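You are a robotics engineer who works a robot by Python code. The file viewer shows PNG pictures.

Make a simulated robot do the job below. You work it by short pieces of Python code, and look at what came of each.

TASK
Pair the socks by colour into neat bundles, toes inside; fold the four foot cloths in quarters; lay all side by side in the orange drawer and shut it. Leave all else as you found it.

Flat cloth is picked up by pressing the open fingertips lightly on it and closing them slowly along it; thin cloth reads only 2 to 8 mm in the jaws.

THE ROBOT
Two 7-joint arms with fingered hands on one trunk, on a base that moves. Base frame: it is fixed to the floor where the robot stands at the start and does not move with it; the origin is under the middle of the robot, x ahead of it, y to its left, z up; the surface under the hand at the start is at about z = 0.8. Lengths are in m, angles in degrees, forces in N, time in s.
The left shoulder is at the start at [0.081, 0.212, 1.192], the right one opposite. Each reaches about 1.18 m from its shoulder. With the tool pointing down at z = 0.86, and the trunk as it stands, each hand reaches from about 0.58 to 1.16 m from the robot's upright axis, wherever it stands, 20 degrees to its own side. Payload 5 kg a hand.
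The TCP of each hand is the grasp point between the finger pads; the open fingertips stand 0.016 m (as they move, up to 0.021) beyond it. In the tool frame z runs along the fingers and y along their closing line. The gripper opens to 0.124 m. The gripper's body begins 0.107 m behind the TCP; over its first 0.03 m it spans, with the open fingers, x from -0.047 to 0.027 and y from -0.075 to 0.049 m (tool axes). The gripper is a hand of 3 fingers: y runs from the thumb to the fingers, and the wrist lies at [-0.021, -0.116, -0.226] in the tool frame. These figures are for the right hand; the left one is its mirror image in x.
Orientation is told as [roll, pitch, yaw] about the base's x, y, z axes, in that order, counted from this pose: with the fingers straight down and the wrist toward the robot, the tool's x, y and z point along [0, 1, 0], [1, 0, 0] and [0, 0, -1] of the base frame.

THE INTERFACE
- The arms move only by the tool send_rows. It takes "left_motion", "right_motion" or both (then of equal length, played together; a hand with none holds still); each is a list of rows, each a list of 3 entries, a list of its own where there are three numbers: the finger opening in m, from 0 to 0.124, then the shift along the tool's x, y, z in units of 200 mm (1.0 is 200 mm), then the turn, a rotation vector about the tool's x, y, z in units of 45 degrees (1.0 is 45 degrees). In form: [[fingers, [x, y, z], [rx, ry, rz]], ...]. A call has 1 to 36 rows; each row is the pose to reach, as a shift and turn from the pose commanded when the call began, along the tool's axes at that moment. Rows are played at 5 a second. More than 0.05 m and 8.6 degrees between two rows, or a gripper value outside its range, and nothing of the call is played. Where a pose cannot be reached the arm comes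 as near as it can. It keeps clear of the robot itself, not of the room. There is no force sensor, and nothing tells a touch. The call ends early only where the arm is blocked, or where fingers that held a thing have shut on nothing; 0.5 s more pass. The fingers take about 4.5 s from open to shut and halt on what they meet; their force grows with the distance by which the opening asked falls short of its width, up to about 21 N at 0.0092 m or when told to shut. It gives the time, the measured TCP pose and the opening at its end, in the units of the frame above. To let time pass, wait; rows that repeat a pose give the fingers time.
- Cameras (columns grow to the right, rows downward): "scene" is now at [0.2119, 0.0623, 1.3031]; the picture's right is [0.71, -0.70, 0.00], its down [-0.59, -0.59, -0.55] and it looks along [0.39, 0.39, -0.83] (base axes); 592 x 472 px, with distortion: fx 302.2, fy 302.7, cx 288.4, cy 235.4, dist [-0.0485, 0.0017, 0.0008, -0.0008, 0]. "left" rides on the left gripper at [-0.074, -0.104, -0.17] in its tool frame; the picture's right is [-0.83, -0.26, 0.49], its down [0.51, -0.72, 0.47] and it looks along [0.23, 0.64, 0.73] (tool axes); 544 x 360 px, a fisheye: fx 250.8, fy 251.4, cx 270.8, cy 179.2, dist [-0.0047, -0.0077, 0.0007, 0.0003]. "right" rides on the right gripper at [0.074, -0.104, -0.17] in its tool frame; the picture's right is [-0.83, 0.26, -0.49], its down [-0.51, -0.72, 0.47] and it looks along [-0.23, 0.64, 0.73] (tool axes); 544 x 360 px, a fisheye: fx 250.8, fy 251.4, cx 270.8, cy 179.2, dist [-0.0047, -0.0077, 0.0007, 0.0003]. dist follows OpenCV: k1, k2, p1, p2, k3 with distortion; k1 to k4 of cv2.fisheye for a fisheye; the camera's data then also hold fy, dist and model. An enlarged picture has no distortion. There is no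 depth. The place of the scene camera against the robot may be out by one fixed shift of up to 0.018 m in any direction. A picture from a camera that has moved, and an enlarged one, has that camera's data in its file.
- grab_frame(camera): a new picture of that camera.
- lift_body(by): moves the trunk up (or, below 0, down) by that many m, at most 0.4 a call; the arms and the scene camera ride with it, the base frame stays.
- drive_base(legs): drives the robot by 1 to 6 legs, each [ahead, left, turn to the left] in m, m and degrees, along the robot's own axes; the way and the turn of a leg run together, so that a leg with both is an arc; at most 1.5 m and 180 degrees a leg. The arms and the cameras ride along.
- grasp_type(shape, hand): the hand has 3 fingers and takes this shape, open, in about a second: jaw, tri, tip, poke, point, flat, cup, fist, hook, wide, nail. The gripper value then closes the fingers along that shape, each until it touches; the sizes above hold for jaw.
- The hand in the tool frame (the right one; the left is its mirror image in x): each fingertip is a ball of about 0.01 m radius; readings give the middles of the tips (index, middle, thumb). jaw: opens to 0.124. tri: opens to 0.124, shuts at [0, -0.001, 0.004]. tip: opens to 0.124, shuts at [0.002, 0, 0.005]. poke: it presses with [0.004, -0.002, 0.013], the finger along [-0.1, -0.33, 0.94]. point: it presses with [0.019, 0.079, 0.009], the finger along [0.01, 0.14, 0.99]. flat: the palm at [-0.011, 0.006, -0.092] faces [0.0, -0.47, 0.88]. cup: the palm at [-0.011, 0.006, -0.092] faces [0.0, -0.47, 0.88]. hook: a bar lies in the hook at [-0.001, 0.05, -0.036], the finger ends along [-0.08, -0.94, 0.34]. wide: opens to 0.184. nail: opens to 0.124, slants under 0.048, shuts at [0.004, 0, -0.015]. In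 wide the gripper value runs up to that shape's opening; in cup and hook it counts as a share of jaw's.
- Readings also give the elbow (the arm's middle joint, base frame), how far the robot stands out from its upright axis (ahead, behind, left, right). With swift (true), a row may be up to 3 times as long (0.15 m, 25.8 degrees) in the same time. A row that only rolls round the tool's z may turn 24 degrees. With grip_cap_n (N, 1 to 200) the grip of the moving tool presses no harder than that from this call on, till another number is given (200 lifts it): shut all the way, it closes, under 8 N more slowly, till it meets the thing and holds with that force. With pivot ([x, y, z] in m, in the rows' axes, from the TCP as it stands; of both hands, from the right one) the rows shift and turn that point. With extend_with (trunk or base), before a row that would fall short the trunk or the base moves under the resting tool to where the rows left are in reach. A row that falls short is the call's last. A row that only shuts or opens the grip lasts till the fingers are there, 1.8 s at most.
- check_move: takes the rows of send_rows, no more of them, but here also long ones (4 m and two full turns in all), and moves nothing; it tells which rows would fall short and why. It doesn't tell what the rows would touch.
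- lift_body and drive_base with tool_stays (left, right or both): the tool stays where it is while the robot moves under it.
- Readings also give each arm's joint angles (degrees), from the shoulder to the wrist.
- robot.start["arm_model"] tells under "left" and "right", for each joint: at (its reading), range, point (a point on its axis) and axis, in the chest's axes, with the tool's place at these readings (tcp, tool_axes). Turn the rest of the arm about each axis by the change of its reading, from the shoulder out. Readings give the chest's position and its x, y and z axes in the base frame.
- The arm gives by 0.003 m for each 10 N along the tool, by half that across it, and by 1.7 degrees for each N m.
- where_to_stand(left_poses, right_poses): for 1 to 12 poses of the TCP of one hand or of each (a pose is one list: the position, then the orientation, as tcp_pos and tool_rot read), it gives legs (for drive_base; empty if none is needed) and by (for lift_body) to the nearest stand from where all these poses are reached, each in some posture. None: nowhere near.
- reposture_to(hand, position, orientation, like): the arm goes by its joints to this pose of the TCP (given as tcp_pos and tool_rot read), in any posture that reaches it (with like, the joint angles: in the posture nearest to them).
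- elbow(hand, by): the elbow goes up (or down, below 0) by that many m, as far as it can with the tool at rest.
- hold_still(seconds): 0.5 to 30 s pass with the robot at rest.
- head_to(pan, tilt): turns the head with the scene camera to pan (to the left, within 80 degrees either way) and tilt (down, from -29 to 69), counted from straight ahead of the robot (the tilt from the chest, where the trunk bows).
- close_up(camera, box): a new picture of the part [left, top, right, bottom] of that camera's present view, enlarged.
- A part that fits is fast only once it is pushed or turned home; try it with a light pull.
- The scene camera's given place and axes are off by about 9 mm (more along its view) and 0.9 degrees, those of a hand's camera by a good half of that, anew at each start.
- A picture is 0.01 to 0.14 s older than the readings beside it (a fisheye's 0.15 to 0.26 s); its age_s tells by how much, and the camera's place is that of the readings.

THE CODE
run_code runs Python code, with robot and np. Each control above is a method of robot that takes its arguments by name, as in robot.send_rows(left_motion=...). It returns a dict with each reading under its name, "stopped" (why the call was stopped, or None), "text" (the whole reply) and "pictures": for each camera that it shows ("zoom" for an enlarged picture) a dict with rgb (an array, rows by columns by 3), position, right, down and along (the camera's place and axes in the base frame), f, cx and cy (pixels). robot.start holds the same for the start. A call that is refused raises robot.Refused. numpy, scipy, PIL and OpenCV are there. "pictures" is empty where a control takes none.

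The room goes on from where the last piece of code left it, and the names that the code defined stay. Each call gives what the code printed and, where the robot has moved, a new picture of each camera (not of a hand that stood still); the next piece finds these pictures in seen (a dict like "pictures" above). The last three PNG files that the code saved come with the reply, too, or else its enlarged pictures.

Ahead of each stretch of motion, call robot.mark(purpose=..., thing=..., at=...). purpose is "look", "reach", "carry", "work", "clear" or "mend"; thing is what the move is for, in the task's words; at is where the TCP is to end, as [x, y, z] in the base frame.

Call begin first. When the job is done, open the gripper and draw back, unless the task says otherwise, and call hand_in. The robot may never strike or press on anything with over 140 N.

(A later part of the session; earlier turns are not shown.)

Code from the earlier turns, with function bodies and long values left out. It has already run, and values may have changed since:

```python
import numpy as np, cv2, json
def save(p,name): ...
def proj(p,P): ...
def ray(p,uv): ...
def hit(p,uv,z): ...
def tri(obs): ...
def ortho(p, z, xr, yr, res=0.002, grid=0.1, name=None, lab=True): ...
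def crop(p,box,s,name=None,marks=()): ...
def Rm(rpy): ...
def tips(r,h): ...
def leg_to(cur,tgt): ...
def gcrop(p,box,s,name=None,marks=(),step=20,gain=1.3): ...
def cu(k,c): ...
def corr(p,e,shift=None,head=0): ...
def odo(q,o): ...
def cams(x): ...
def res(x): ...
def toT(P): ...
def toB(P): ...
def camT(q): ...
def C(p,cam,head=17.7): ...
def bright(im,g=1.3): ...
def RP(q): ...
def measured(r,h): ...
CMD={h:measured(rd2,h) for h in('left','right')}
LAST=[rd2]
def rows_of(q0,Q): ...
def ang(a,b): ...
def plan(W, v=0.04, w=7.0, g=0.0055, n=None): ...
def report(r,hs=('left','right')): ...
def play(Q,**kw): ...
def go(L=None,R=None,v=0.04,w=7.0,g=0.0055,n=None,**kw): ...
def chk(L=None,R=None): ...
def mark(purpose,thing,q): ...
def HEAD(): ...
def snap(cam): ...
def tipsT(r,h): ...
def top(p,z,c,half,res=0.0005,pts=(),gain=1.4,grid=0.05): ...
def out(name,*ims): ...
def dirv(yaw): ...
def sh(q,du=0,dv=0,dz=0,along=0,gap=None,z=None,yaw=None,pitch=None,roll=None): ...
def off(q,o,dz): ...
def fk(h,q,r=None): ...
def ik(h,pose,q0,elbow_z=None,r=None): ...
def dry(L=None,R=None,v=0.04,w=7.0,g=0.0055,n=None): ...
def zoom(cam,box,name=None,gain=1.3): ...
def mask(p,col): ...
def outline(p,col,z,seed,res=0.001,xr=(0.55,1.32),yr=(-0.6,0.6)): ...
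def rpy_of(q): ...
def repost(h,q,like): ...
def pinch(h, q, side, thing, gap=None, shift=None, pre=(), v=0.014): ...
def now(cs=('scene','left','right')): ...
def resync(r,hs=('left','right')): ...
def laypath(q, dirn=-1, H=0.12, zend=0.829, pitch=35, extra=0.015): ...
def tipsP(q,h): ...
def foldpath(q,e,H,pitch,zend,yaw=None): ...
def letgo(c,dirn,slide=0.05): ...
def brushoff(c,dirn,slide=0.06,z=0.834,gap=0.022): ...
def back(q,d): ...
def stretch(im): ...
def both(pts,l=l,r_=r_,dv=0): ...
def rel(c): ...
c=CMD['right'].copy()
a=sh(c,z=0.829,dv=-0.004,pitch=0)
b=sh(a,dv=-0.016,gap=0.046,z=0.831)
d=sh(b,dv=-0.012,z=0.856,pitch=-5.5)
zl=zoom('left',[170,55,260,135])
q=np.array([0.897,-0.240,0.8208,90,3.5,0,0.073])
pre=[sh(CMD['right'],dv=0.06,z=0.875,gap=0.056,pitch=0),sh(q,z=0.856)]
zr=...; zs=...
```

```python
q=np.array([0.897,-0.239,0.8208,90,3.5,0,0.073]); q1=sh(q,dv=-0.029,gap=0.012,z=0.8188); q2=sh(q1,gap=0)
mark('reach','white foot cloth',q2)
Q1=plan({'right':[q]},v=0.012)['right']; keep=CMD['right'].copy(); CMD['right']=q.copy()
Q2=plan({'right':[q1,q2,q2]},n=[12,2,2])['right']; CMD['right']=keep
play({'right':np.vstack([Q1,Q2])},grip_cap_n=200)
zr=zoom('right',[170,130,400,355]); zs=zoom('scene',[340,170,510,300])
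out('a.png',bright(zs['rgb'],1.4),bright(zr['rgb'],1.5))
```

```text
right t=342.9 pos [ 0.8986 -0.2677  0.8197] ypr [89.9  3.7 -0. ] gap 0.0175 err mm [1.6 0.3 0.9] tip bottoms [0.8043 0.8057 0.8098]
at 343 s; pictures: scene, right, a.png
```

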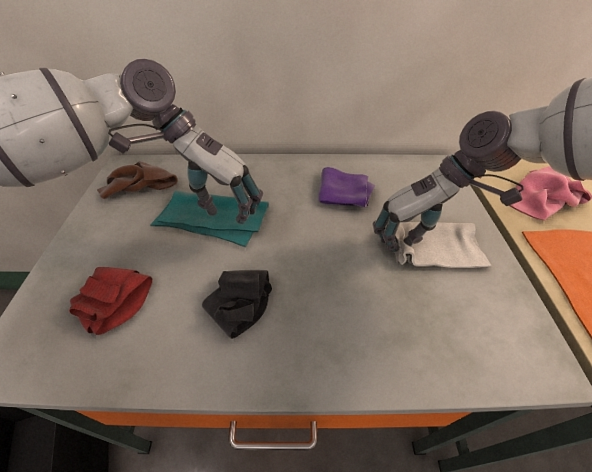

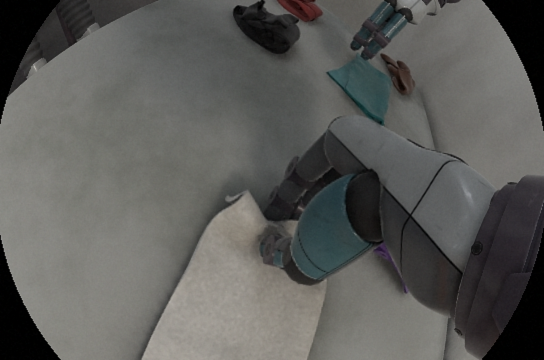

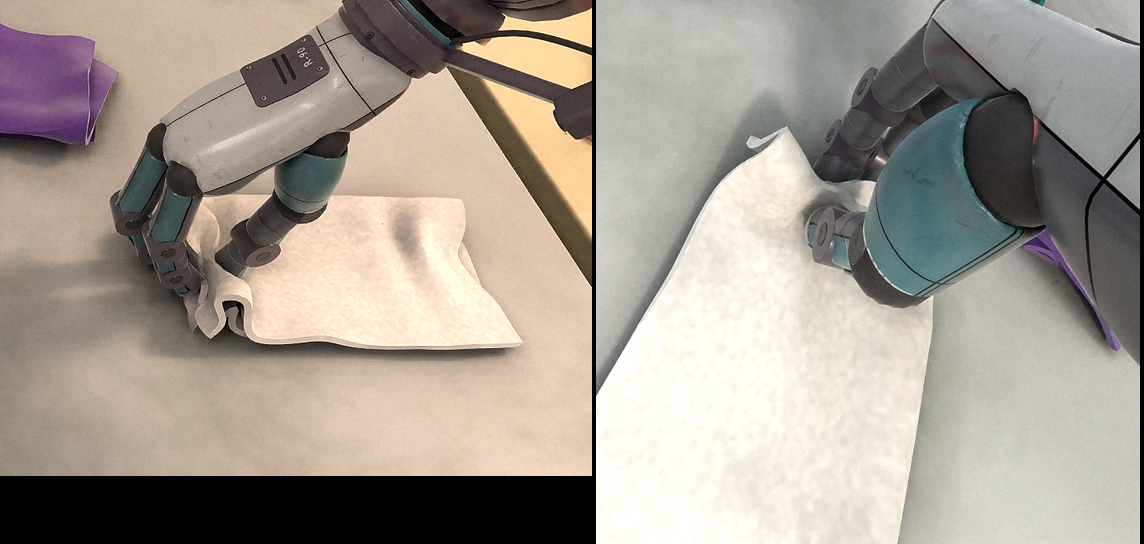

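```python
zs=zoom('scene',[430,210,510,280]); zs2=zoom('scene',[365,215,445,285]); zl=zoom('left',[170,55,270,145])
out('a.png',stretch(zs['rgb']),stretch(zs2['rgb']))
zs3=zoom('scene',[340,170,510,300])
out('b.png',top(zs3,0.811,(0.9,-0.35),(0.1,0.15),0.00055,gain=1.3),stretch(zl['rgb']))
```

```text
at 343 s; pictures: a.png, b.png
```

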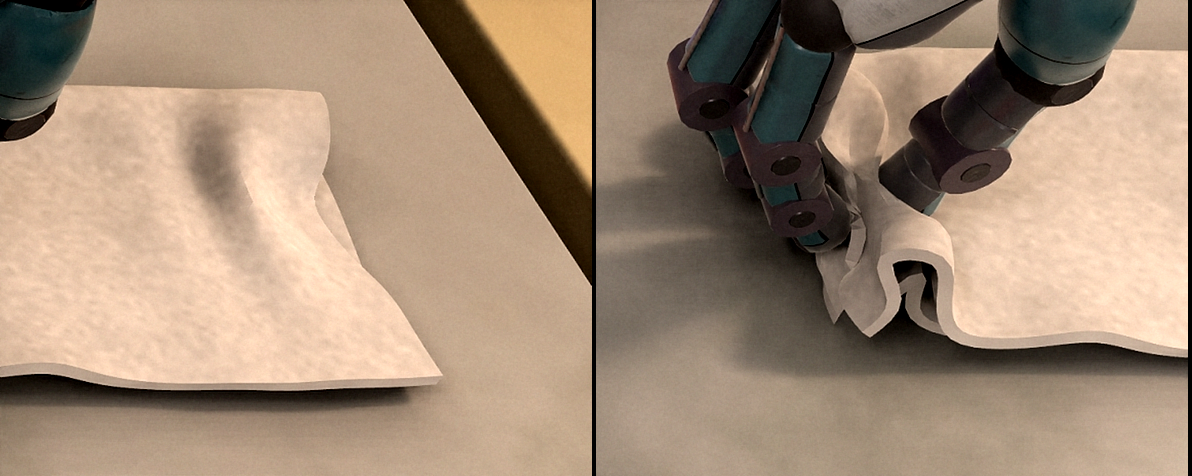

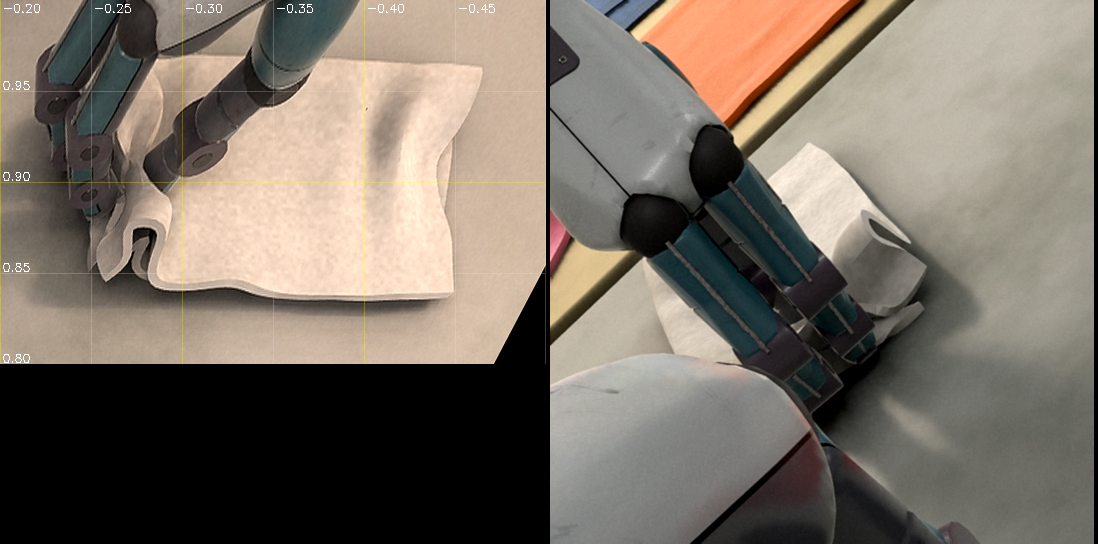

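```python
c=CMD['right'].copy()
W=[sh(c,dv=-0.014,z=0.858,pitch=-3),sh(c,dv=-0.052,z=0.888,pitch=-20),sh(c,dv=-0.098,z=0.875,pitch=-37),sh(c,dv=-0.124,z=0.854,pitch=-45)]
if dry(R=W+[sh(W[-1],dv=-0.06,pitch=-25)],v=0.015,w=5):
    mark('work','white foot cloth',W[-1]); go(R=W,v=0.015,w=5)
    zr=zoom('right',[130,120,400,355]); zs=zoom('scene',[370,180,540,300])
    out('a.png',bright(zs['rgb'],1.4),bright(zr['rgb'],1.5)); out('b.png',top(zs,0.815,(0.9,-0.38),(0.1,0.15),0.00055,gain=1.3))
```

```text
18 rows: right hand would fall short: row 11, 12, 13, 14, 15, 16, 17 (row 11: joint 1, 5 at its end (1 is at the shoulder); short by 0.013 m and 5.0 degrees; another posture of the arm reaches the last pose; with extend_with the robot looks for a place from which the rows are in reach)
at 343 s; pictures: scene
```

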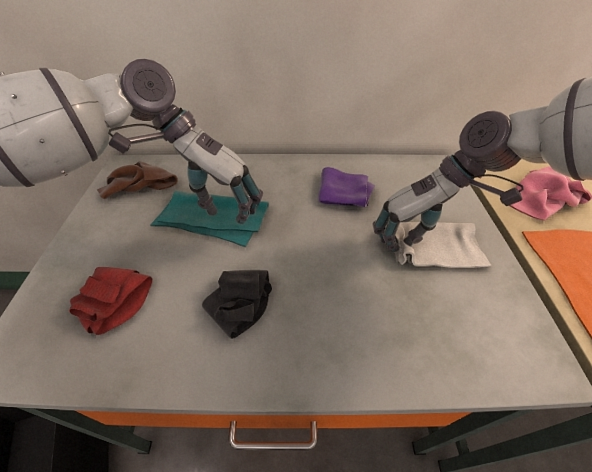

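```python
print(LAST[0]['right_joint angles'], LAST[0]['right_elbow'])
am=robot.start['arm_model']['right']; print([j['range'] for j in am['joints']] if isinstance(am,dict) and 'joints' in am else am)
c=CMD['right'].copy()
def fw(c,p):
    W=[sh(c,dv=-0.014,z=0.858,pitch=-3),sh(c,dv=-0.052,z=0.888,pitch=p*0.45),sh(c,dv=-0.098,z=0.875,pitch=p*0.82),sh(c,dv=-0.124,z=0.854,pitch=p)]
    return W+[sh(W[-1],dv=-0.06,pitch=p*0.55)]
for p in (-25,-35): dry(R=fw(c,p),v=0.015,w=5)
for d in (0.08,0.14):
    c2=sh(c,dv=d,z=0.83); dry(R=[c2]+fw(c2,-45),v=0.025,w=5)
```

```text
[-36.1, 128.3, 39.1, 100.8, 140.0, -41.1, -77.7] [0.675, -0.128, 1.2911]
{'at': [95.72, 29.72, -69.91, 117.04, 36.49, -97.14, 73.68], 'range': [[-66.0, 170.0], [-23.0, 147.0], [-147.0, 147.0], [2.0, 144.0], [-164.0, 164.0], [-115.0, 115.0], [-172.0, 172.0]], 'point': [[0.02, -0.128, 0.0], [0.02, -0.2117, 0.0], [0.144, -0.2829, 0.0124], [0.4488, -0.4196, 0.0553], [0.4819, -0.2877, 0.1077], [0.4788, -0.0019, 0.1998], [0.5297, -0.0018, 0.179]], 'axis': [[0.0, -1.0, 0.0], [0.0996, 0.0, -0.995], [0.8641, -0.4958, 0.0865], [-0.263, -0.2983, 0.9175], [-0.0106, 0.9518, 0.3064], [0.3623, -0.282, 0.8884], [0.9261, 0.0012, -0.3773]], 'slides': [False, False, False, False, False, False, False], 'tcp': [0.6937, 0.0198, 0.0655], 'tool_axes': [[-0.0008, 1.0, 0.0013], [0.8587, 0.0, 0.5125], [0.5125, 0.0015, -0.8587]]}
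16 rows: every row is in reach
16 rows: right hand would fall short: row 11, 12, 13 (row 11: joint 1, 5 at its end (1 is at the shoulder); short by 0.009 m and 2.0 degrees; another posture of the arm reaches the last pose; with extend_with the robot looks for a place from which the rows are in reach)
21 rows: right hand would fall short: row 14, 15, 16, 17, 18, 19, 20 (row 14: joint 1, 5 at its end (1 is at the shoulder); short by 0.012 m and 4.0 degrees; another posture of the arm reaches the last pose; with extend_with the robot looks for a place from which the rows are in reach)
24 rows: right hand would fall short: row 17, 18, 19, 20, 21, 22, 23 (row 17: joint 1, 5 at its end (1 is at the shoulder); short by 0.011 m and 4.0 degrees; another posture of the arm reaches the last pose; with extend_with the robot looks for a place from which the rows are in reach)
at 343 s; pictures: scene
```

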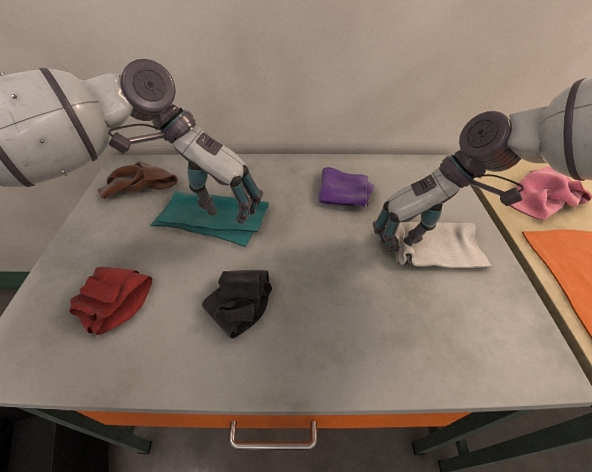

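```python
q0=np.array(LAST[0]['right_joint angles']); c=CMD['right'].copy(); e=sh(c,dv=-0.124,z=0.854,pitch=-45)
for pose in (c,e):
  for zs_ in (np.arange(1.29,1.50,0.04),np.arange(1.29,0.98,-0.04)):
    qq=q0.copy()
    for z in zs_:
        qq,err,el=ik('right',pose,qq,z); print(round(z,2),qq,err,el)
    print()
```

```text
1.29 [-36.3 128.   39.2 100.9 140.1 -41.1 -78. ] 0.0 [ 0.609 -0.578  1.29 ]
1.33 [-30.6 133.5  28.9 100.9 152.7 -37.2 -87.4] 0.0 [ 0.626 -0.551  1.33 ]
1.37 [-27.5 138.1  22.1 100.9 164.  -35.1 -96.2] 0.1 [ 0.639 -0.525  1.358]
1.41 [-27.5 138.2  22.  100.9 164.  -35.1 -96.1] 0.3 [ 0.639 -0.524  1.358]
1.45 [-27.4 138.2  22.  101.  164.  -35.  -96.1] 0.5 [ 0.639 -0.524  1.358]
1.49 [-27.4 138.3  21.9 101.  164.  -35.  -96.1] 0.7 [ 0.639 -0.524  1.359]

1.29 [-36.3 128.   39.2 100.9 140.1 -41.1 -78. ] 0.0 [ 0.609 -0.578  1.29 ]
1.25 [-43.5 123.7  50.5 100.9 130.4 -45.7 -71.4] 0.0 [ 0.595 -0.598  1.25 ]
1.21 [-52.3 120.6  63.  100.9 122.6 -50.6 -66.5] 0.0 [ 0.582 -0.61   1.21 ]
1.17 [-62.6 118.8  76.9 100.9 116.  -55.6 -63. ] 0.0 [ 0.571 -0.618  1.17 ]
1.13 [-66.  118.5  81.3 100.9 114.2 -57.2 -62.1] 0.0 [ 0.568 -0.619  1.158]
1.09 [-66.  118.5  81.3 100.9 114.2 -57.3 -62.1] 0.0 [ 0.568 -0.619  1.158]
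1.05 [-66.  118.5  81.3 100.9 114.2 -57.3 -62.1] 0.0 [ 0.568 -0.619  1.158]
1.01 [-66.  118.5  81.3 100.9 114.2 -57.3 -62.1] 0.1 [ 0.568 -0.619  1.158]

1.29 [ -66.   111.1   74.    80.   164.   -73.9 -107.9] 42.7 [ 0.513 -0.649  1.159]
1.33 [ -66.   111.1   74.    80.   164.   -73.9 -107.9] 42.7 [ 0.513 -0.649  1.159]
1.37 [ -66.   111.1   74.    80.   164.   -73.9 -107.9] 42.7 [ 0.513 -0.649  1.16 ]
1.41 [ -66.   111.1   74.    80.   164.   -73.9 -107.9] 42.7 [ 0.513 -0.649  1.16 ]
1.45 [ -66.   111.1   74.1   80.1  164.   -73.8 -107.9] 42.7 [ 0.513 -0.649  1.16 ]
1.49 [ -66.   111.1   74.1   80.1  164.   -73.8 -107.9] 42.7 [ 0.513 -0.649  1.16 ]

1.29 [ -66.   111.1   74.    80.   164.   -73.9 -107.9] 42.7 [ 0.513 -0.649  1.159]
1.25 [ -66.   111.1   74.    80.   164.   -73.9 -107.9] 42.7 [ 0.513 -0.649  1.159]
1.21 [ -66.   111.1   74.    80.   164.   -73.9 -107.9] 42.7 [ 0.513 -0.649  1.159]
1.17 [ -66.   111.1   74.    80.   164.   -73.9 -107.9] 42.7 [ 0.513 -0.649  1.159]
1.13 [ -66.   111.1   74.    80.   164.   -73.9 -107.9] 42.7 [ 0.513 -0.649  1.159]
1.09 [ -66.   111.1   74.    80.   164.   -73.9 -107.9] 42.7 [ 0.513 -0.649  1.159]
1.05 [ -66.   111.1   74.    80.   164.   -73.9 -107.9] 42.7 [ 0.513 -0.649  1.159]
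1.01 [ -66.   111.1   74.    80.   164.   -73.9 -107.9] 42.7 [ 0.513 -0.649  1.159]
at 343 s; pictures: none, as the robot has not moved
```

```python
for yaw in (90,84):
  for roll in (-20,-10,0,10,20):
    o=[]
    for p in (-28,-33,-38,-45):
        e=sh(c,dv=-0.124,z=0.854,pitch=p,roll=roll,yaw=yaw); qq,err,el=ik('right',e,q0); o.append(float(err))
    print(yaw,roll,o)
for du in (-0.15,-0.08,0.08):
    print(du,[float(ik('right',sh(c,du=du,dv=-0.124,z=0.854,pitch=p),q0)[1]) for p in (-28,-33,-38,-45)])
```

```text
90 -20 [3.4, 17.5, 31.6, 51.5]
90 -10 [0.0, 11.1, 25.7, 46.1]
90 0 [0.0, 7.7, 22.3, 42.7]
90 10 [0.0, 7.1, 21.4, 41.5]
90 20 [0.0, 9.4, 23.2, 42.4]
84 -20 [4.1, 18.2, 32.4, 52.3]
84 -10 [0.0, 12.5, 27.0, 47.5]
84 0 [0.0, 9.6, 24.3, 44.8]
84 10 [0.0, 9.7, 24.1, 44.3]
84 20 [0.0, 12.6, 26.5, 45.8]
-0.15 [0.0, 0.0, 9.6, 30.0]
-0.08 [0.0, 1.2, 15.9, 36.3]
0.08 [0.0, 14.4, 28.9, 49.3]
at 343 s; pictures: none, as the robot has not moved
```

```python
c=CMD['right'].copy()
W=[sh(c,dv=-0.014,z=0.858,pitch=-3),sh(c,dv=-0.052,z=0.888,pitch=-17),sh(c,dv=-0.098,z=0.875,pitch=-26),sh(c,dv=-0.124,z=0.852,pitch=-29)]
if dry(R=W+[sh(W[-1],dv=-0.06,pitch=-22)],v=0.015,w=5):
    mark('work','white foot cloth',W[-1]); go(R=W,v=0.015,w=5)
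    zr=zoom('right',[130,120,400,355]); zs=zoom('scene',[370,180,540,300])
    out('a.png',bright(zs['rgb'],1.4),bright(zr['rgb'],1.5)); out('b.png',top(zs,0.815,(0.9,-0.38),(0.1,0.15),0.00055,gain=1.3))
```

```text
16 rows: every row is in reach
right t=345.9 pos [ 0.8983 -0.393   0.8517] ypr [ 90.1 -28.8   0. ] gap 0.0146 err mm [ 1.3 -1.  -0.3] tip bottoms [0.8459 0.8463 0.8368]
at 346 s; pictures: scene, right, a.png, b.png
```

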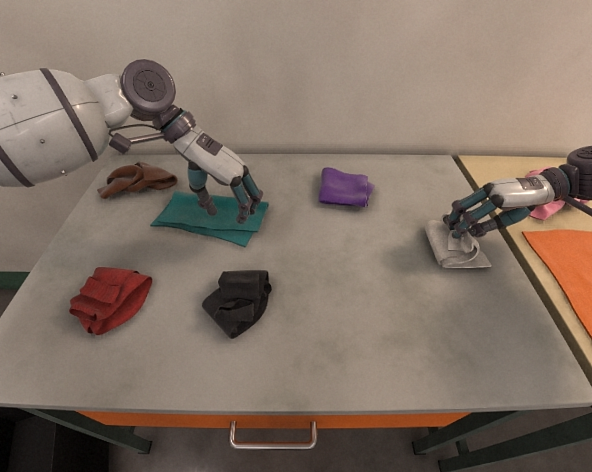

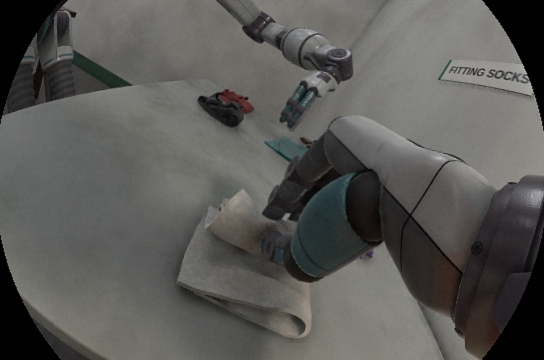

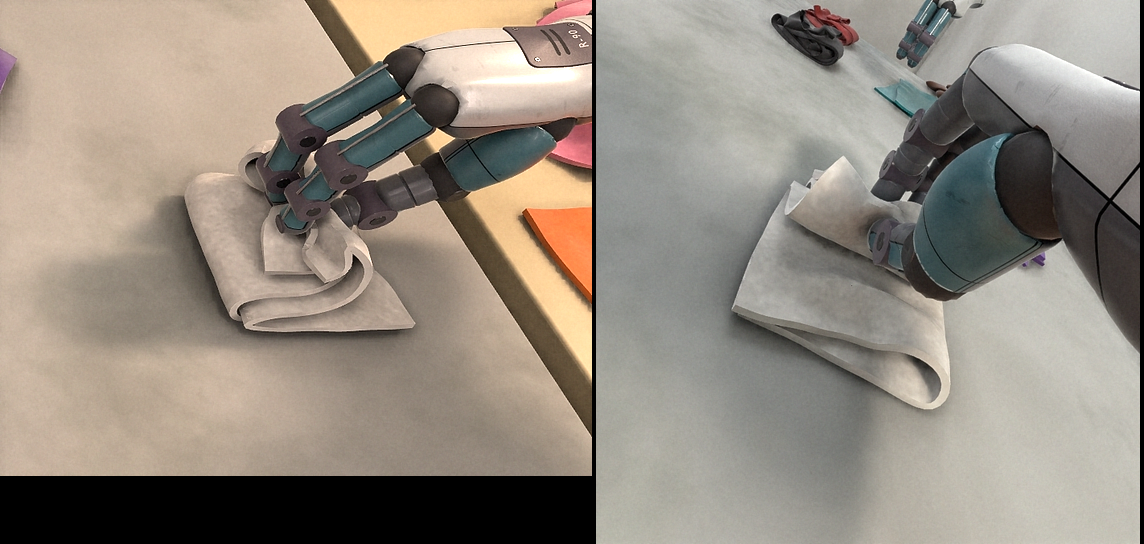

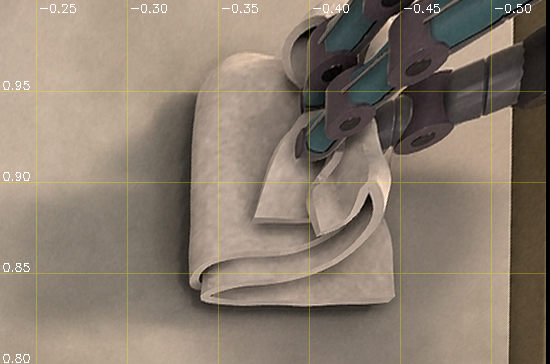

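```python
c=CMD['right'].copy()
a=sh(c,dv=-0.004,gap=0.02,z=0.85,pitch=-27); b=sh(c,dv=-0.02,gap=0.038,z=0.848,pitch=-19); d=sh(b,dv=-0.075,z=0.843,pitch=-10); e=sh(d,dv=-0.005,dz=0.06,pitch=-4)
if dry(R=[a,b,d,e],v=[0.01,0.01,0.012,0.03],g=0.007):
    mark('clear','white foot cloth',e); go(R=[a,b,d,e],v=[0.01,0.01,0.012,0.03],g=0.007)
    zr=zoom('right',[130,60,400,300]); zs=zoom('scene',[370,180,540,300])
    out('a.png',bright(zs['rgb'],1.4),bright(zr['rgb'],1.5)); out('b.png',top(zs,0.82,(0.9,-0.38),(0.1,0.15),0.00055,gain=1.3))
```

```text
14 rows: every row is in reach
right t=349.2 pos [ 0.8986 -0.4922  0.9024] ypr [89.8 -3.7 -0.1] gap 0.0377 err mm [ 1.6 -0.2 -0.6] tip bottoms [0.8891 0.8895 0.8877]
at 349 s; pictures: scene, right, a.png, b.png
```

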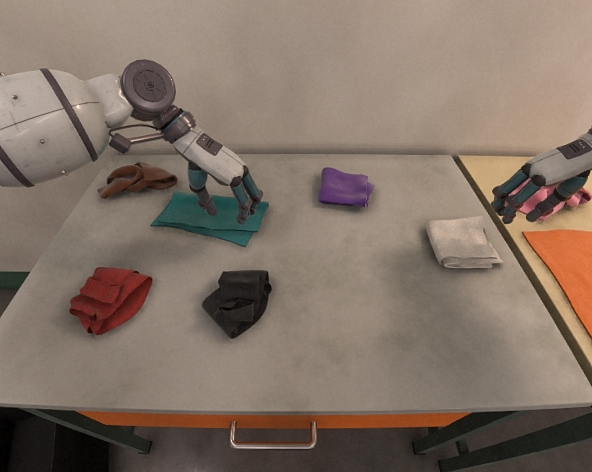

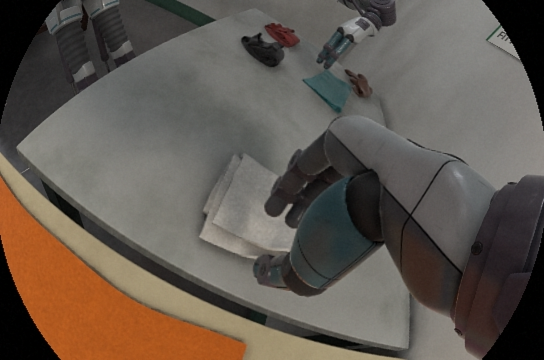

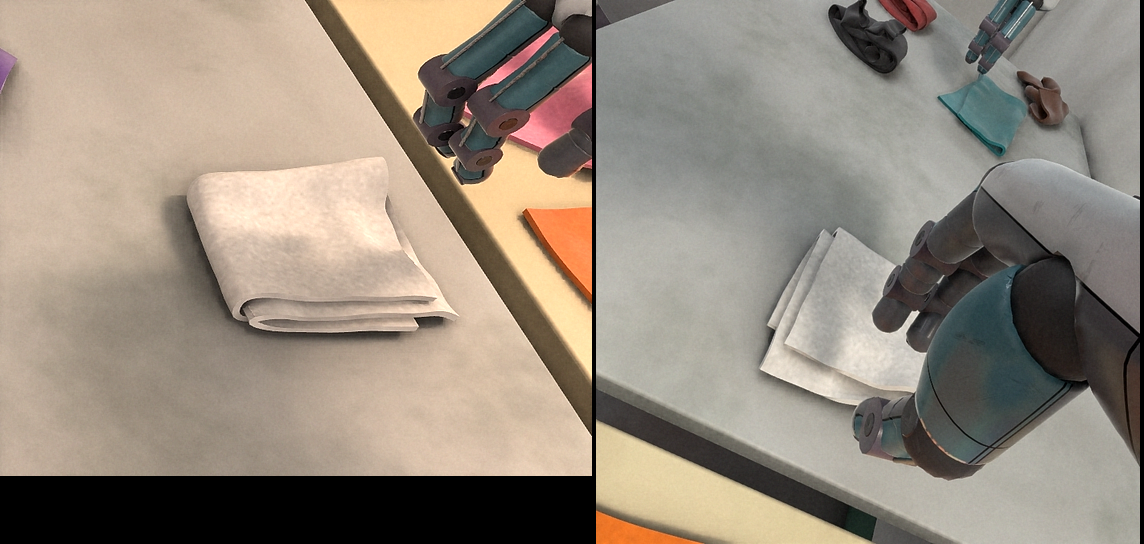

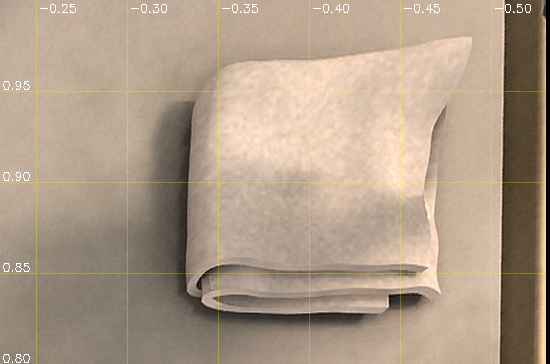

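```python
zl=zoom('left',[200,190,370,360]); zs=zoom('scene',[135,170,295,270])
out('a.png',bright(zl['rgb'],1.7),top(zl,0.806,(0.95,0.10),0.09,0.0004,gain=1.7))
out('b.png',bright(zs['rgb'],1.6),top(zs,0.806,(0.99,0.16),(0.13,0.17),0.0006,gain=1.6))
zp=zoom('scene',[305,155,395,220]); out('c.png',stretch(zp['rgb']),top(zp,0.82,(1.085,-0.18),0.11,0.0005,gain=1.6))
```

```text
at 349 s; pictures: a.png, b.png, c.png
```

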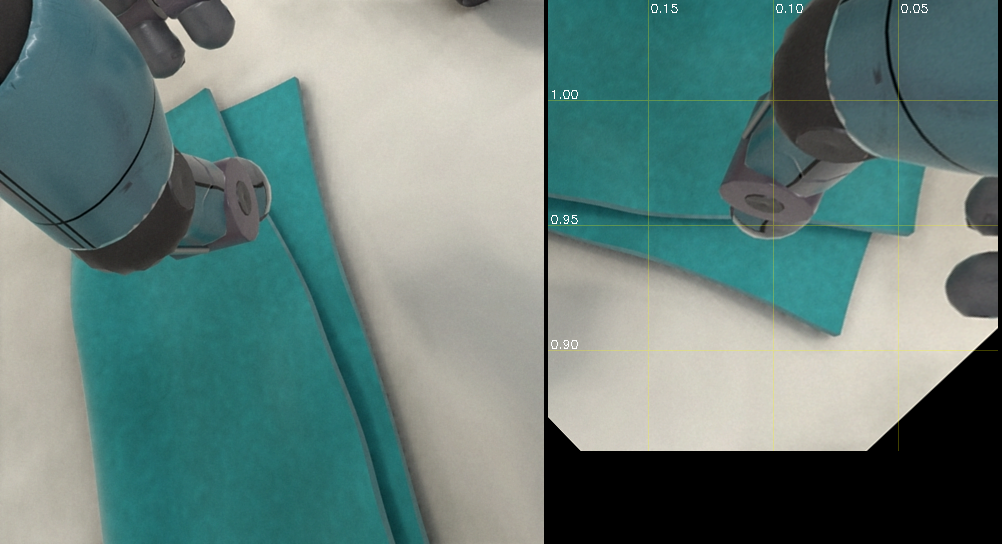

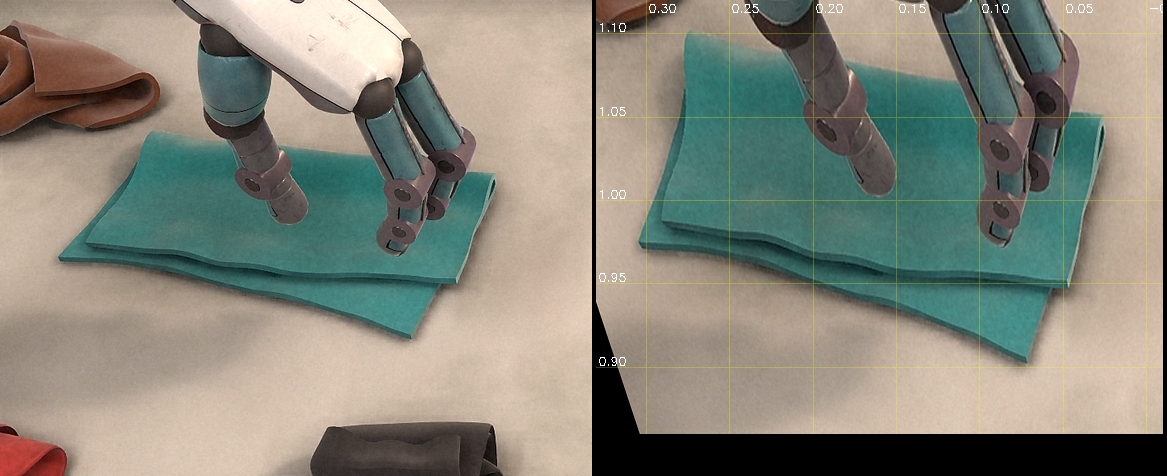

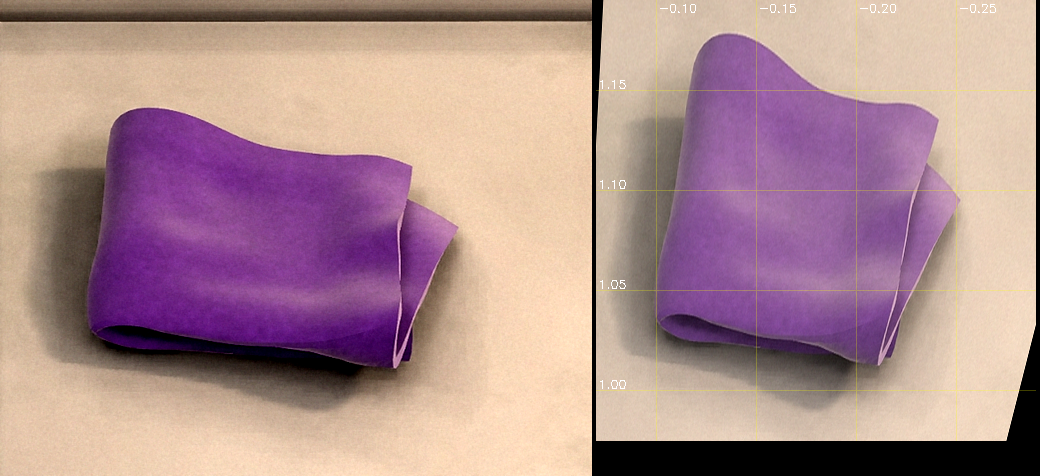

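```python
th=np.array([0.942,0.141]); fi=np.array([0.921,0.076]); d=fi-th; yaw=np.degrees(np.arctan2(d[1],d[0])); m=(th+fi)/2
q=np.array([m[0],m[1],0.8185,yaw,-1.5,0,np.linalg.norm(d)-0.022]); print(q,tipsP(q,'left'))
q1=sh(q,along=0.017,gap=0,pitch=-3,z=0.818)
mark('reach','teal foot cloth',q1)
Q1=plan({'left':[sh(q,z=0.84),q]},v=[0.025,0.01])['left']; keep=CMD['left'].copy(); CMD['left']=q.copy()
Q2=plan({'left':[q1,q1]},n=[10,2])['left']; CMD['left']=keep
QL=np.vstack([Q1,Q2]); r1=sh(CMD['right'],z=1.0,dv=0.05,du=-0.02,yaw=60,pitch=0,gap=0.046)
QR=plan({'right':[r1]},n=8)['right']; QR=np.vstack([QR,np.repeat(QR[-1:],len(QL)-len(QR),0)])
play({'left':QL,'right':QR},grip_cap_n=200)
zl=zoom('left',[170,130,400,355]); zs=zoom('scene',[135,160,295,280])
out('a.png',bright(zs['rgb'],1.5),bright(zl['rgb'],1.6))
```

```text
[   0.9315    0.1085    0.8185 -107.9044   -1.5       0.        0.0463] [array([0.9134, 0.0784, 0.8154, 0.009 ]), array([0.9362, 0.071 , 0.8154, 0.009 ]), array([0.942 , 0.1409, 0.8136, 0.009 ])]
left t=353.1 pos [0.9276 0.0914 0.8189] ypr [-107.8   -3.    -0.2] gap 0.0082 err mm [ 1.3 -0.9  0.9] tip bottoms [0.8059 0.8067 0.8076]
right t=353.1 pos [ 0.8778 -0.4421  0.9996] ypr [60.   0.2 -0. ] gap 0.0454 err mm [ 0.8 -0.1 -0.4] tip bottoms [0.9847 0.9842 0.9871]
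at 353 s; pictures: scene, right, left, a.png
```

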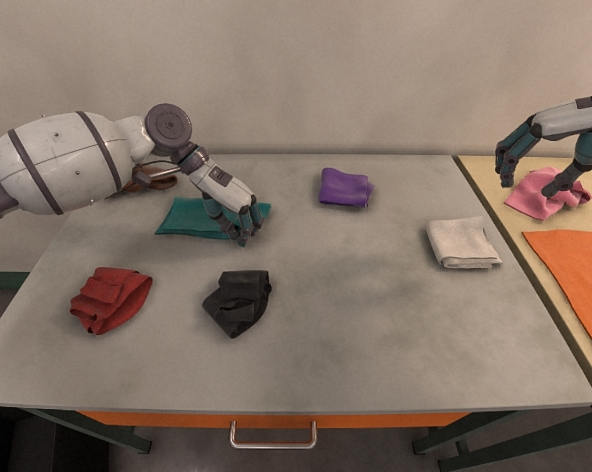

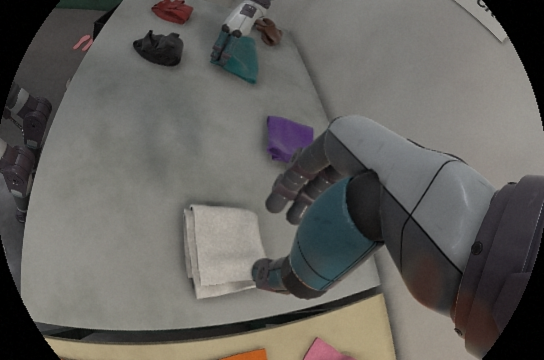

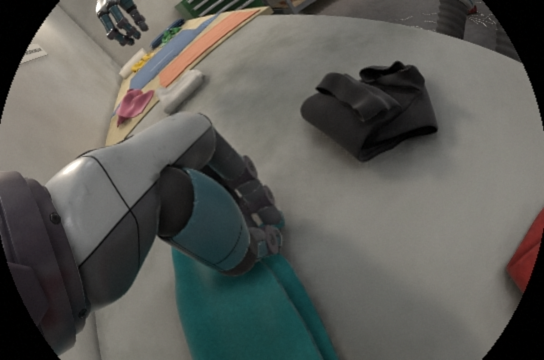

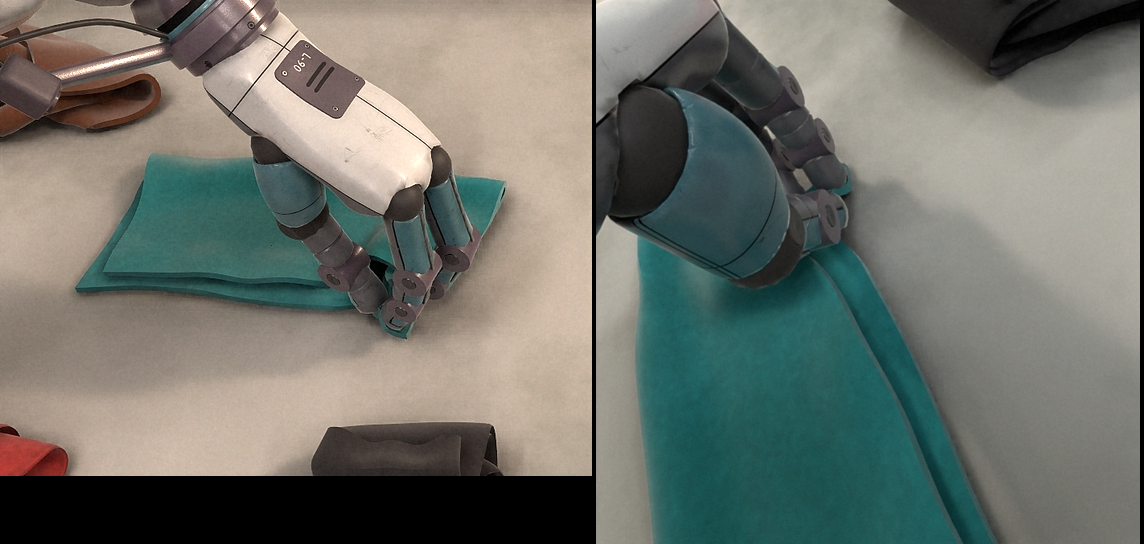

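```python
c=CMD['left'].copy()
W=[sh(c,z=0.88,du=0.005,dv=0.01,pitch=0),sh(c,z=1.03,du=0.02,dv=0.02,yaw=-70,pitch=0),np.array([0.94,0.10,1.17,-15,0,0,0])]
rq=np.array([0.90,-0.17,1.0,0,0,45,0.046])
like=ik('right',rq,np.array([95.7,29.7,-69.9,117,36.5,-97,73.7]),1.05); print(like)
if dry(L=W,v=[0.02,0.04,0.04]):
    mark('mend','teal foot cloth',W[-1]); go(L=W,v=[0.02,0.04,0.04])
    zs=zoom('scene',[130,20,370,260],'a.png',1.5)
```

```text
(array([ 71.3,  66.2, -39.2, 124.6,  71.6, -48. ,  65.8]), np.float64(0.0), array([ 0.472, -0.644,  1.05 ]))
19 rows: every row is in reach
left t=358.0 pos [0.9408 0.0995 1.169 ] ypr [-15.2   0.   -0.2] gap 0.0026 err mm [ 0.8 -0.5 -1. ] tip bottoms [1.1541 1.1569 1.1579]
at 358 s; pictures: scene, left, a.png
```

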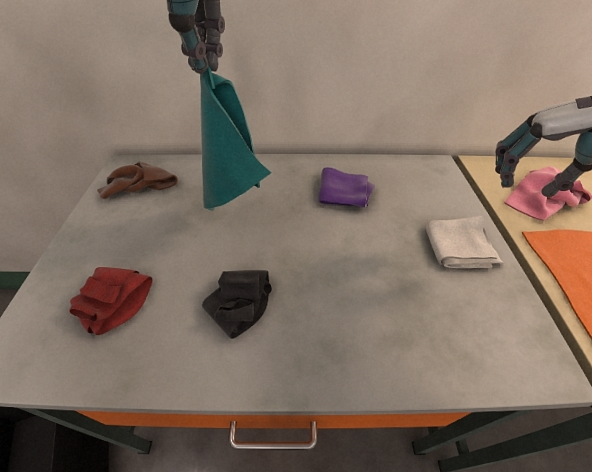

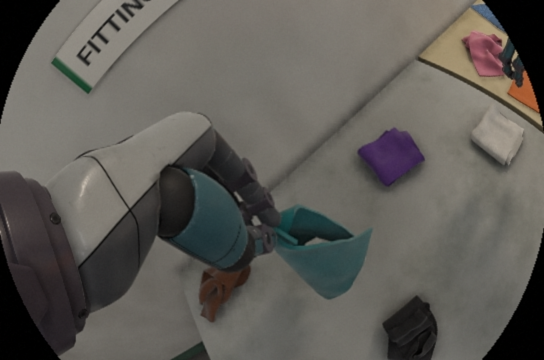

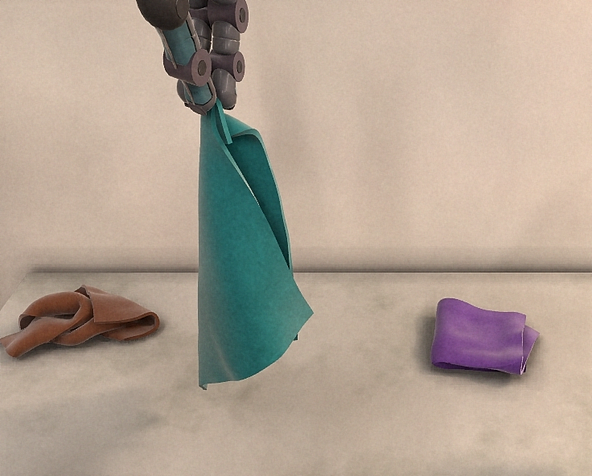

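```python
rq=np.array([0.90,-0.11,1.0,0,0,55,0.046])
like=ik('right',rq,np.array([85,55,-50,120,65,-60,65.]),1.08); print(like)
mark('reach','teal foot cloth',rq); repost('right',rq,like[0])
zs=zoom('scene',[170,50,330,230]); zl=zoom('left',[250,170,400,320]); pr=snap('right')
out('a.png',bright(zs['rgb'],1.5),bright(zl['rgb'],1.5)); out('b.png',bright(pr['rgb'],1.5))
```

```text
(array([ 84.4,  66.8, -59.3, 125.2,  66.4, -33.1,  79.3]), np.float64(0.0), array([ 0.497, -0.643,  1.08 ]))
right t=365.9 pos [ 0.9001 -0.1095  0.9993] ypr [-0.2  0.1 54.9] gap 0.0454 err mm [ 0.1  0.5 -0.7] tip bottoms [0.9934 0.9733 0.9878]
[82.3, 66.2, -56.9, 125.3, 66.1, -34.2, 79.0]
at 366 s; pictures: scene, right, a.png, b.png
```

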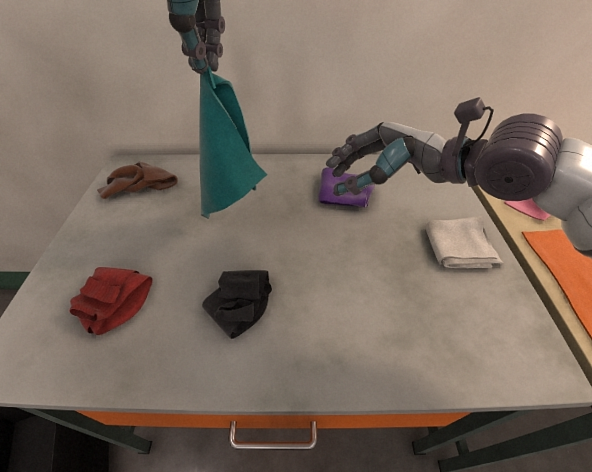

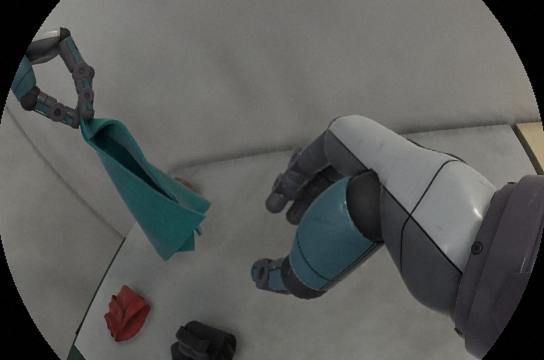

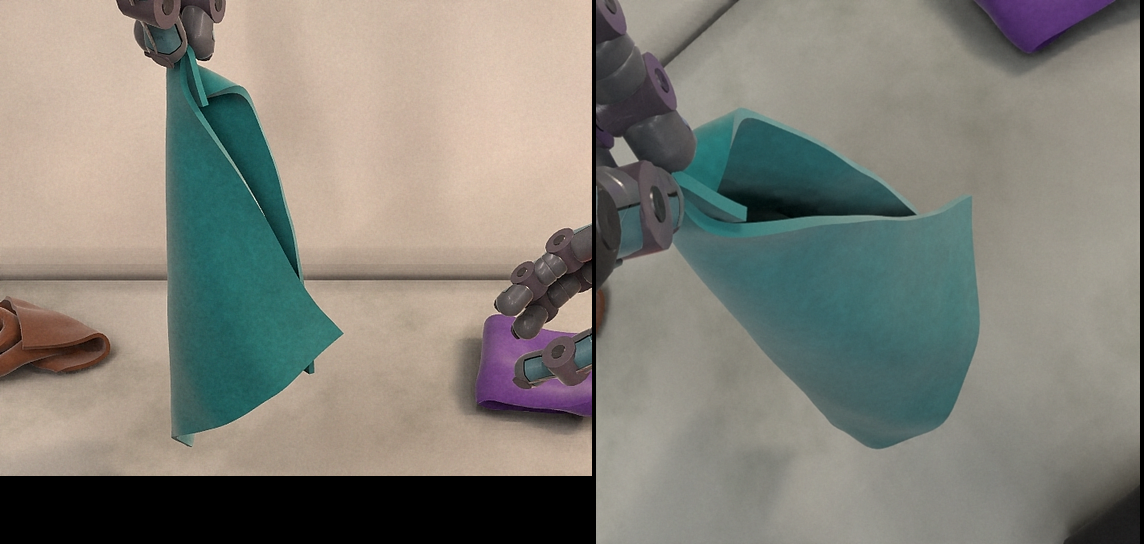

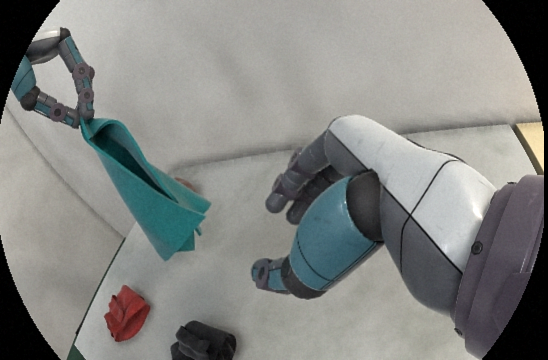

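```python
zr=zoom('right',[120,160,240,280],'b.png',1.8)
Ps=tri([(zs,(343,333)),(zl,(971-596,197))]); print(Ps)
print(proj(zr,Ps[0] if isinstance(Ps,tuple) else Ps))
```

```text
(array([0.9401, 0.0185, 0.9717]), [array([-2.8,  0.7]), array([ 2.5, -3.5])])
[412.4753 241.6694]
at 366 s; pictures: b.png
```

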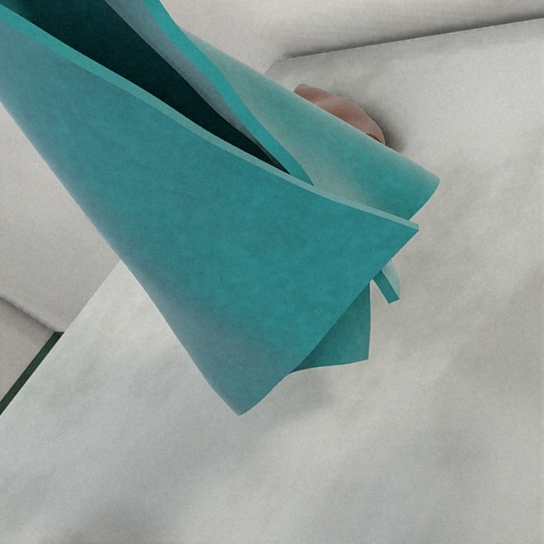

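```python
def tripl(pa,uv,pb,poly):
    poly=np.array(poly,float); best=None
    for a,b in zip(poly[:-1],poly[1:]):
        for t in np.linspace(0,1,40):
            P,res=tri([(pa,uv),(pb,a+t*(b-a))]); e=sum(np.linalg.norm(x) for x in res)
            if best is None or e<best[1]: best=(P,e)
    return best[0],round(float(best[1]),1)
Cn,res=tri([(zs,(343,333)),(zl,(375,197)),(zr,(418,227))]); print(Cn,res)
up=[(418,225),(370,210),(315,187),(250,157),(190,124),(100,68)]; lo=[(418,229),(375,277),(295,368),(240,414)]
for uv in ((322,313),(300,283),(270,230)): print('up',tripl(zs,uv,zr,up))
for uv in ((325,349),(300,373),(270,397),(230,421)): print('lo',tripl(zs,uv,zr,lo))
print('other corner',tri([(zs,(311,373)),(zr,(394,300))]))
print('far edge',tripl(zs,(298,270),zr,[(313,183),(280,145),(230,88),(170,20)]))
```

```text
[0.9425 0.0183 0.9715] [array([-2.4, -1. ]), array([-0.9, -7.2]), array([-1.7,  9.4])]
up (array([0.9438, 0.0308, 0.9872]), 0.3)
up (array([0.9386, 0.0436, 1.0154]), 0.2)
up (array([0.9341, 0.0585, 1.0578]), 0.6)
lo (array([0.9218, 0.0287, 0.972 ]), 0.3)
lo (array([0.9036, 0.0458, 0.9653]), 0.2)
lo (array([0.8848, 0.0658, 0.9597]), 0.1)
lo (array([0.8852, 0.0974, 0.9389]), 5.4)
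other corner (array([0.9313, 0.0422, 0.9447]), [array([-0.9, -2.1]), array([2., 4.])])
far edge (array([0.9462, 0.045 , 1.0207]), 0.3)
at 366 s; pictures: none, as the robot has not moved
```

```python
G=np.array([0.929,0.036,0.987]); g=np.array([*G,42,12,74,0.04]); Rg=RP(g); print(Rg)
ing=g.copy(); ing[:3]-=0.010*Rg[:,1]; pre=ing.copy(); pre[:3]-=0.06*Rg[:,2]
mid=(pre+CMD['right'])/2; mid[0]+=0.015; mid[1]-=0.01
if dry(R=[mid,pre,ing],v=[0.035,0.03,0.015]):
    mark('reach','teal foot cloth',g); go(R=[mid,pre,ing],v=[0.035,0.03,0.015])
    zs=zoom('scene',[190,120,330,230]); zl=zoom('left',[280,170,430,320]); zr=zoom('right',[190,150,340,300])
    out('a.png',bright(zs['rgb'],1.5),bright(zl['rgb'],1.6),bright(zr['rgb'],1.7))
```

```text
[[-0.0359  0.7269 -0.6858]
 [ 0.3386  0.6545  0.676 ]
 [ 0.9403 -0.2079 -0.2696]]
12 rows: every row is in reach
right t=368.9 pos [0.9219 0.0295 0.989 ] ypr [42.1 12.  74. ] gap 0.0389 err mm [ 0.2  0.  -0.1] tip bottoms [0.9801 0.9555 0.9842]
at 370 s; pictures: scene, right, a.png
```

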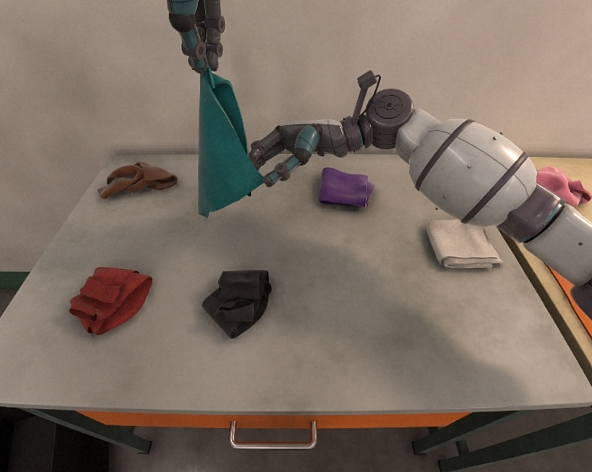

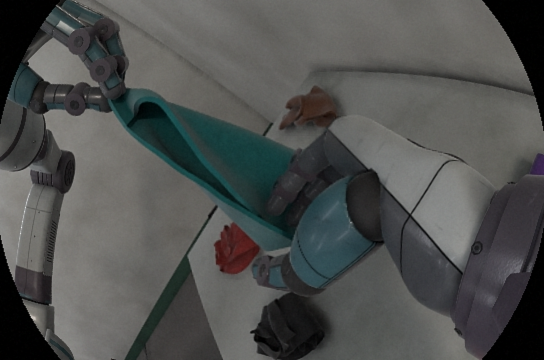

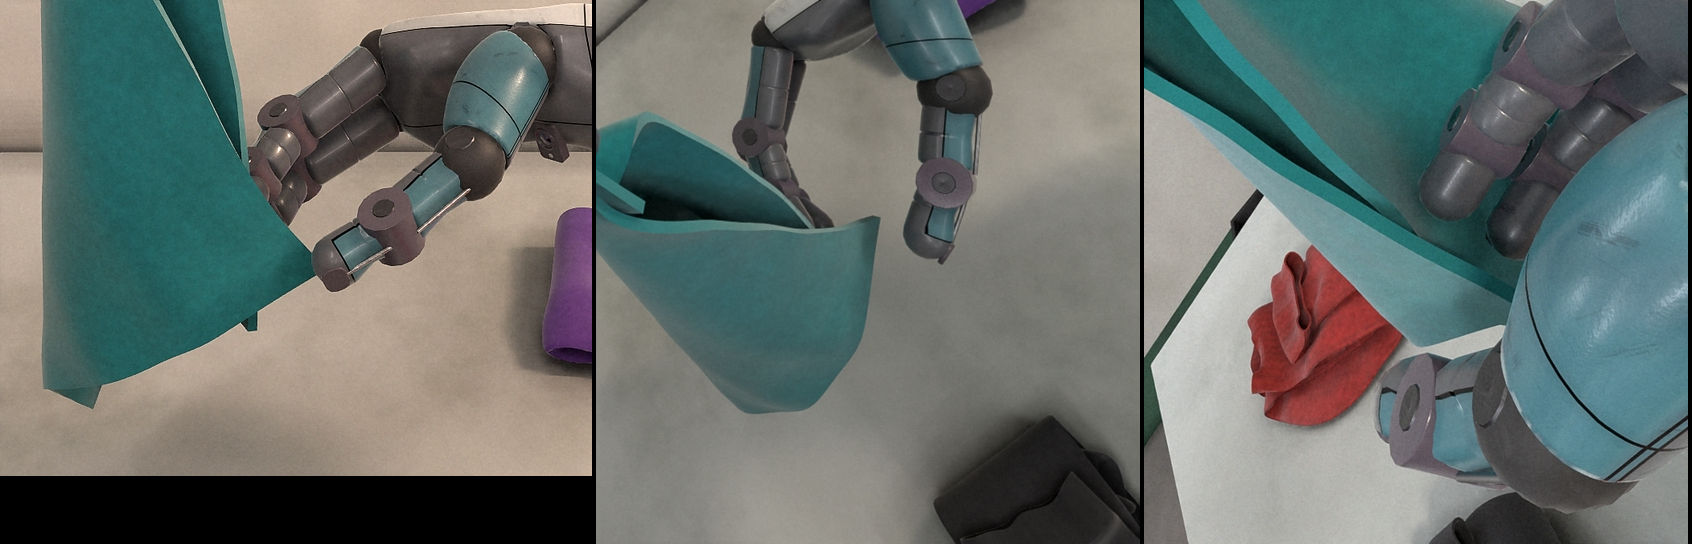

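```python
def intool(P,h): q=CMD[h]; return (RP(q).T@(np.array(P)-q[:3])).round(4)
Cn,res=tri([(zs,(321,268)),(zl,(282,218))]); print(Cn,res,intool(Cn,'right'))
up=[(1512-1144,290),(1420-1144,243),(1330-1144,190),(1240-1144,128)]; lo=[(1505-1144,325),(1425-1144,346)]
for uv in ((300,246),(280,222),(250,170)): P,e=tripl(zs,uv,zr,up); print('up',P,e,intool(P,'right'))
for uv in ((300,284),(270,303),(240,322)): P,e=tripl(zs,uv,zl,[(282,218),(276,280),(268,340),(240,385),(205,410)]); print('lo',P,e,intool(P,'right'))
for p in tipsP(CMD['right'],'right'): print(proj(zs,p[:3]),proj(zl,p[:3]),proj(zr,p[:3]))
```

```text
[0.9199 0.0202 0.9708] [array([-3. ,  0.7]), array([ 1.6, -2.2])] [-0.0203 -0.0036 -0.0001]
up [0.9285 0.028  0.9767] 0.3 [-0.0124  0.0066 -0.0022]
up [0.9269 0.0355 0.9904] 0.6 [0.0031 0.0075 0.0002]
up [0.9258 0.0457 1.0173] 0.6 [0.0318 0.0077 0.0006]
lo [0.9151 0.0281 0.9663] 0.0 [-0.0216 -0.001   0.0098]
lo [0.9049 0.0409 0.9641] 0.6 [-0.019   0.0005  0.026 ]
lo [0.896  0.0532 0.9611] 0.7 [-0.0173  0.0027  0.0412]
[237.4465 205.7507] [194.4827 219.8576] [315.5704 189.087 ]
[260.9199 246.4188] [214.6404 219.4739] [383.7394 228.7293]
[332.4887 257.6695] [330.0516 229.1439] [278.4024 412.4664]
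at 370 s; pictures: none, as the robot has not moved
```

```python
c=CMD['right'].copy(); Rg=RP(c)
a=c.copy(); a[:3]+=0.015*Rg[:,2]-0.004*Rg[:,1]; a[6]=0.028
b=a.copy(); b[:3]+=0.002*Rg[:,2]; b[6]=0.0
go(R=[a,b,b],n=[4,6,2],grip_cap_n=12)
zs=zoom('scene',[190,120,330,230]); zl=zoom('left',[280,170,430,320]); zr=zoom('right',[190,150,340,300])
out('a.png',bright(zs['rgb'],1.5),bright(zl['rgb'],1.6),bright(zr['rgb'],1.7))
```

```text
right t=375.4 pos [0.9077 0.0387 0.9854] ypr [42.1 12.  74. ] gap 0.0053 err mm [0.6 0.3 0.1] tip bottoms [0.98   0.9573 0.977 ]
at 376 s; pictures: scene, right, a.png
```

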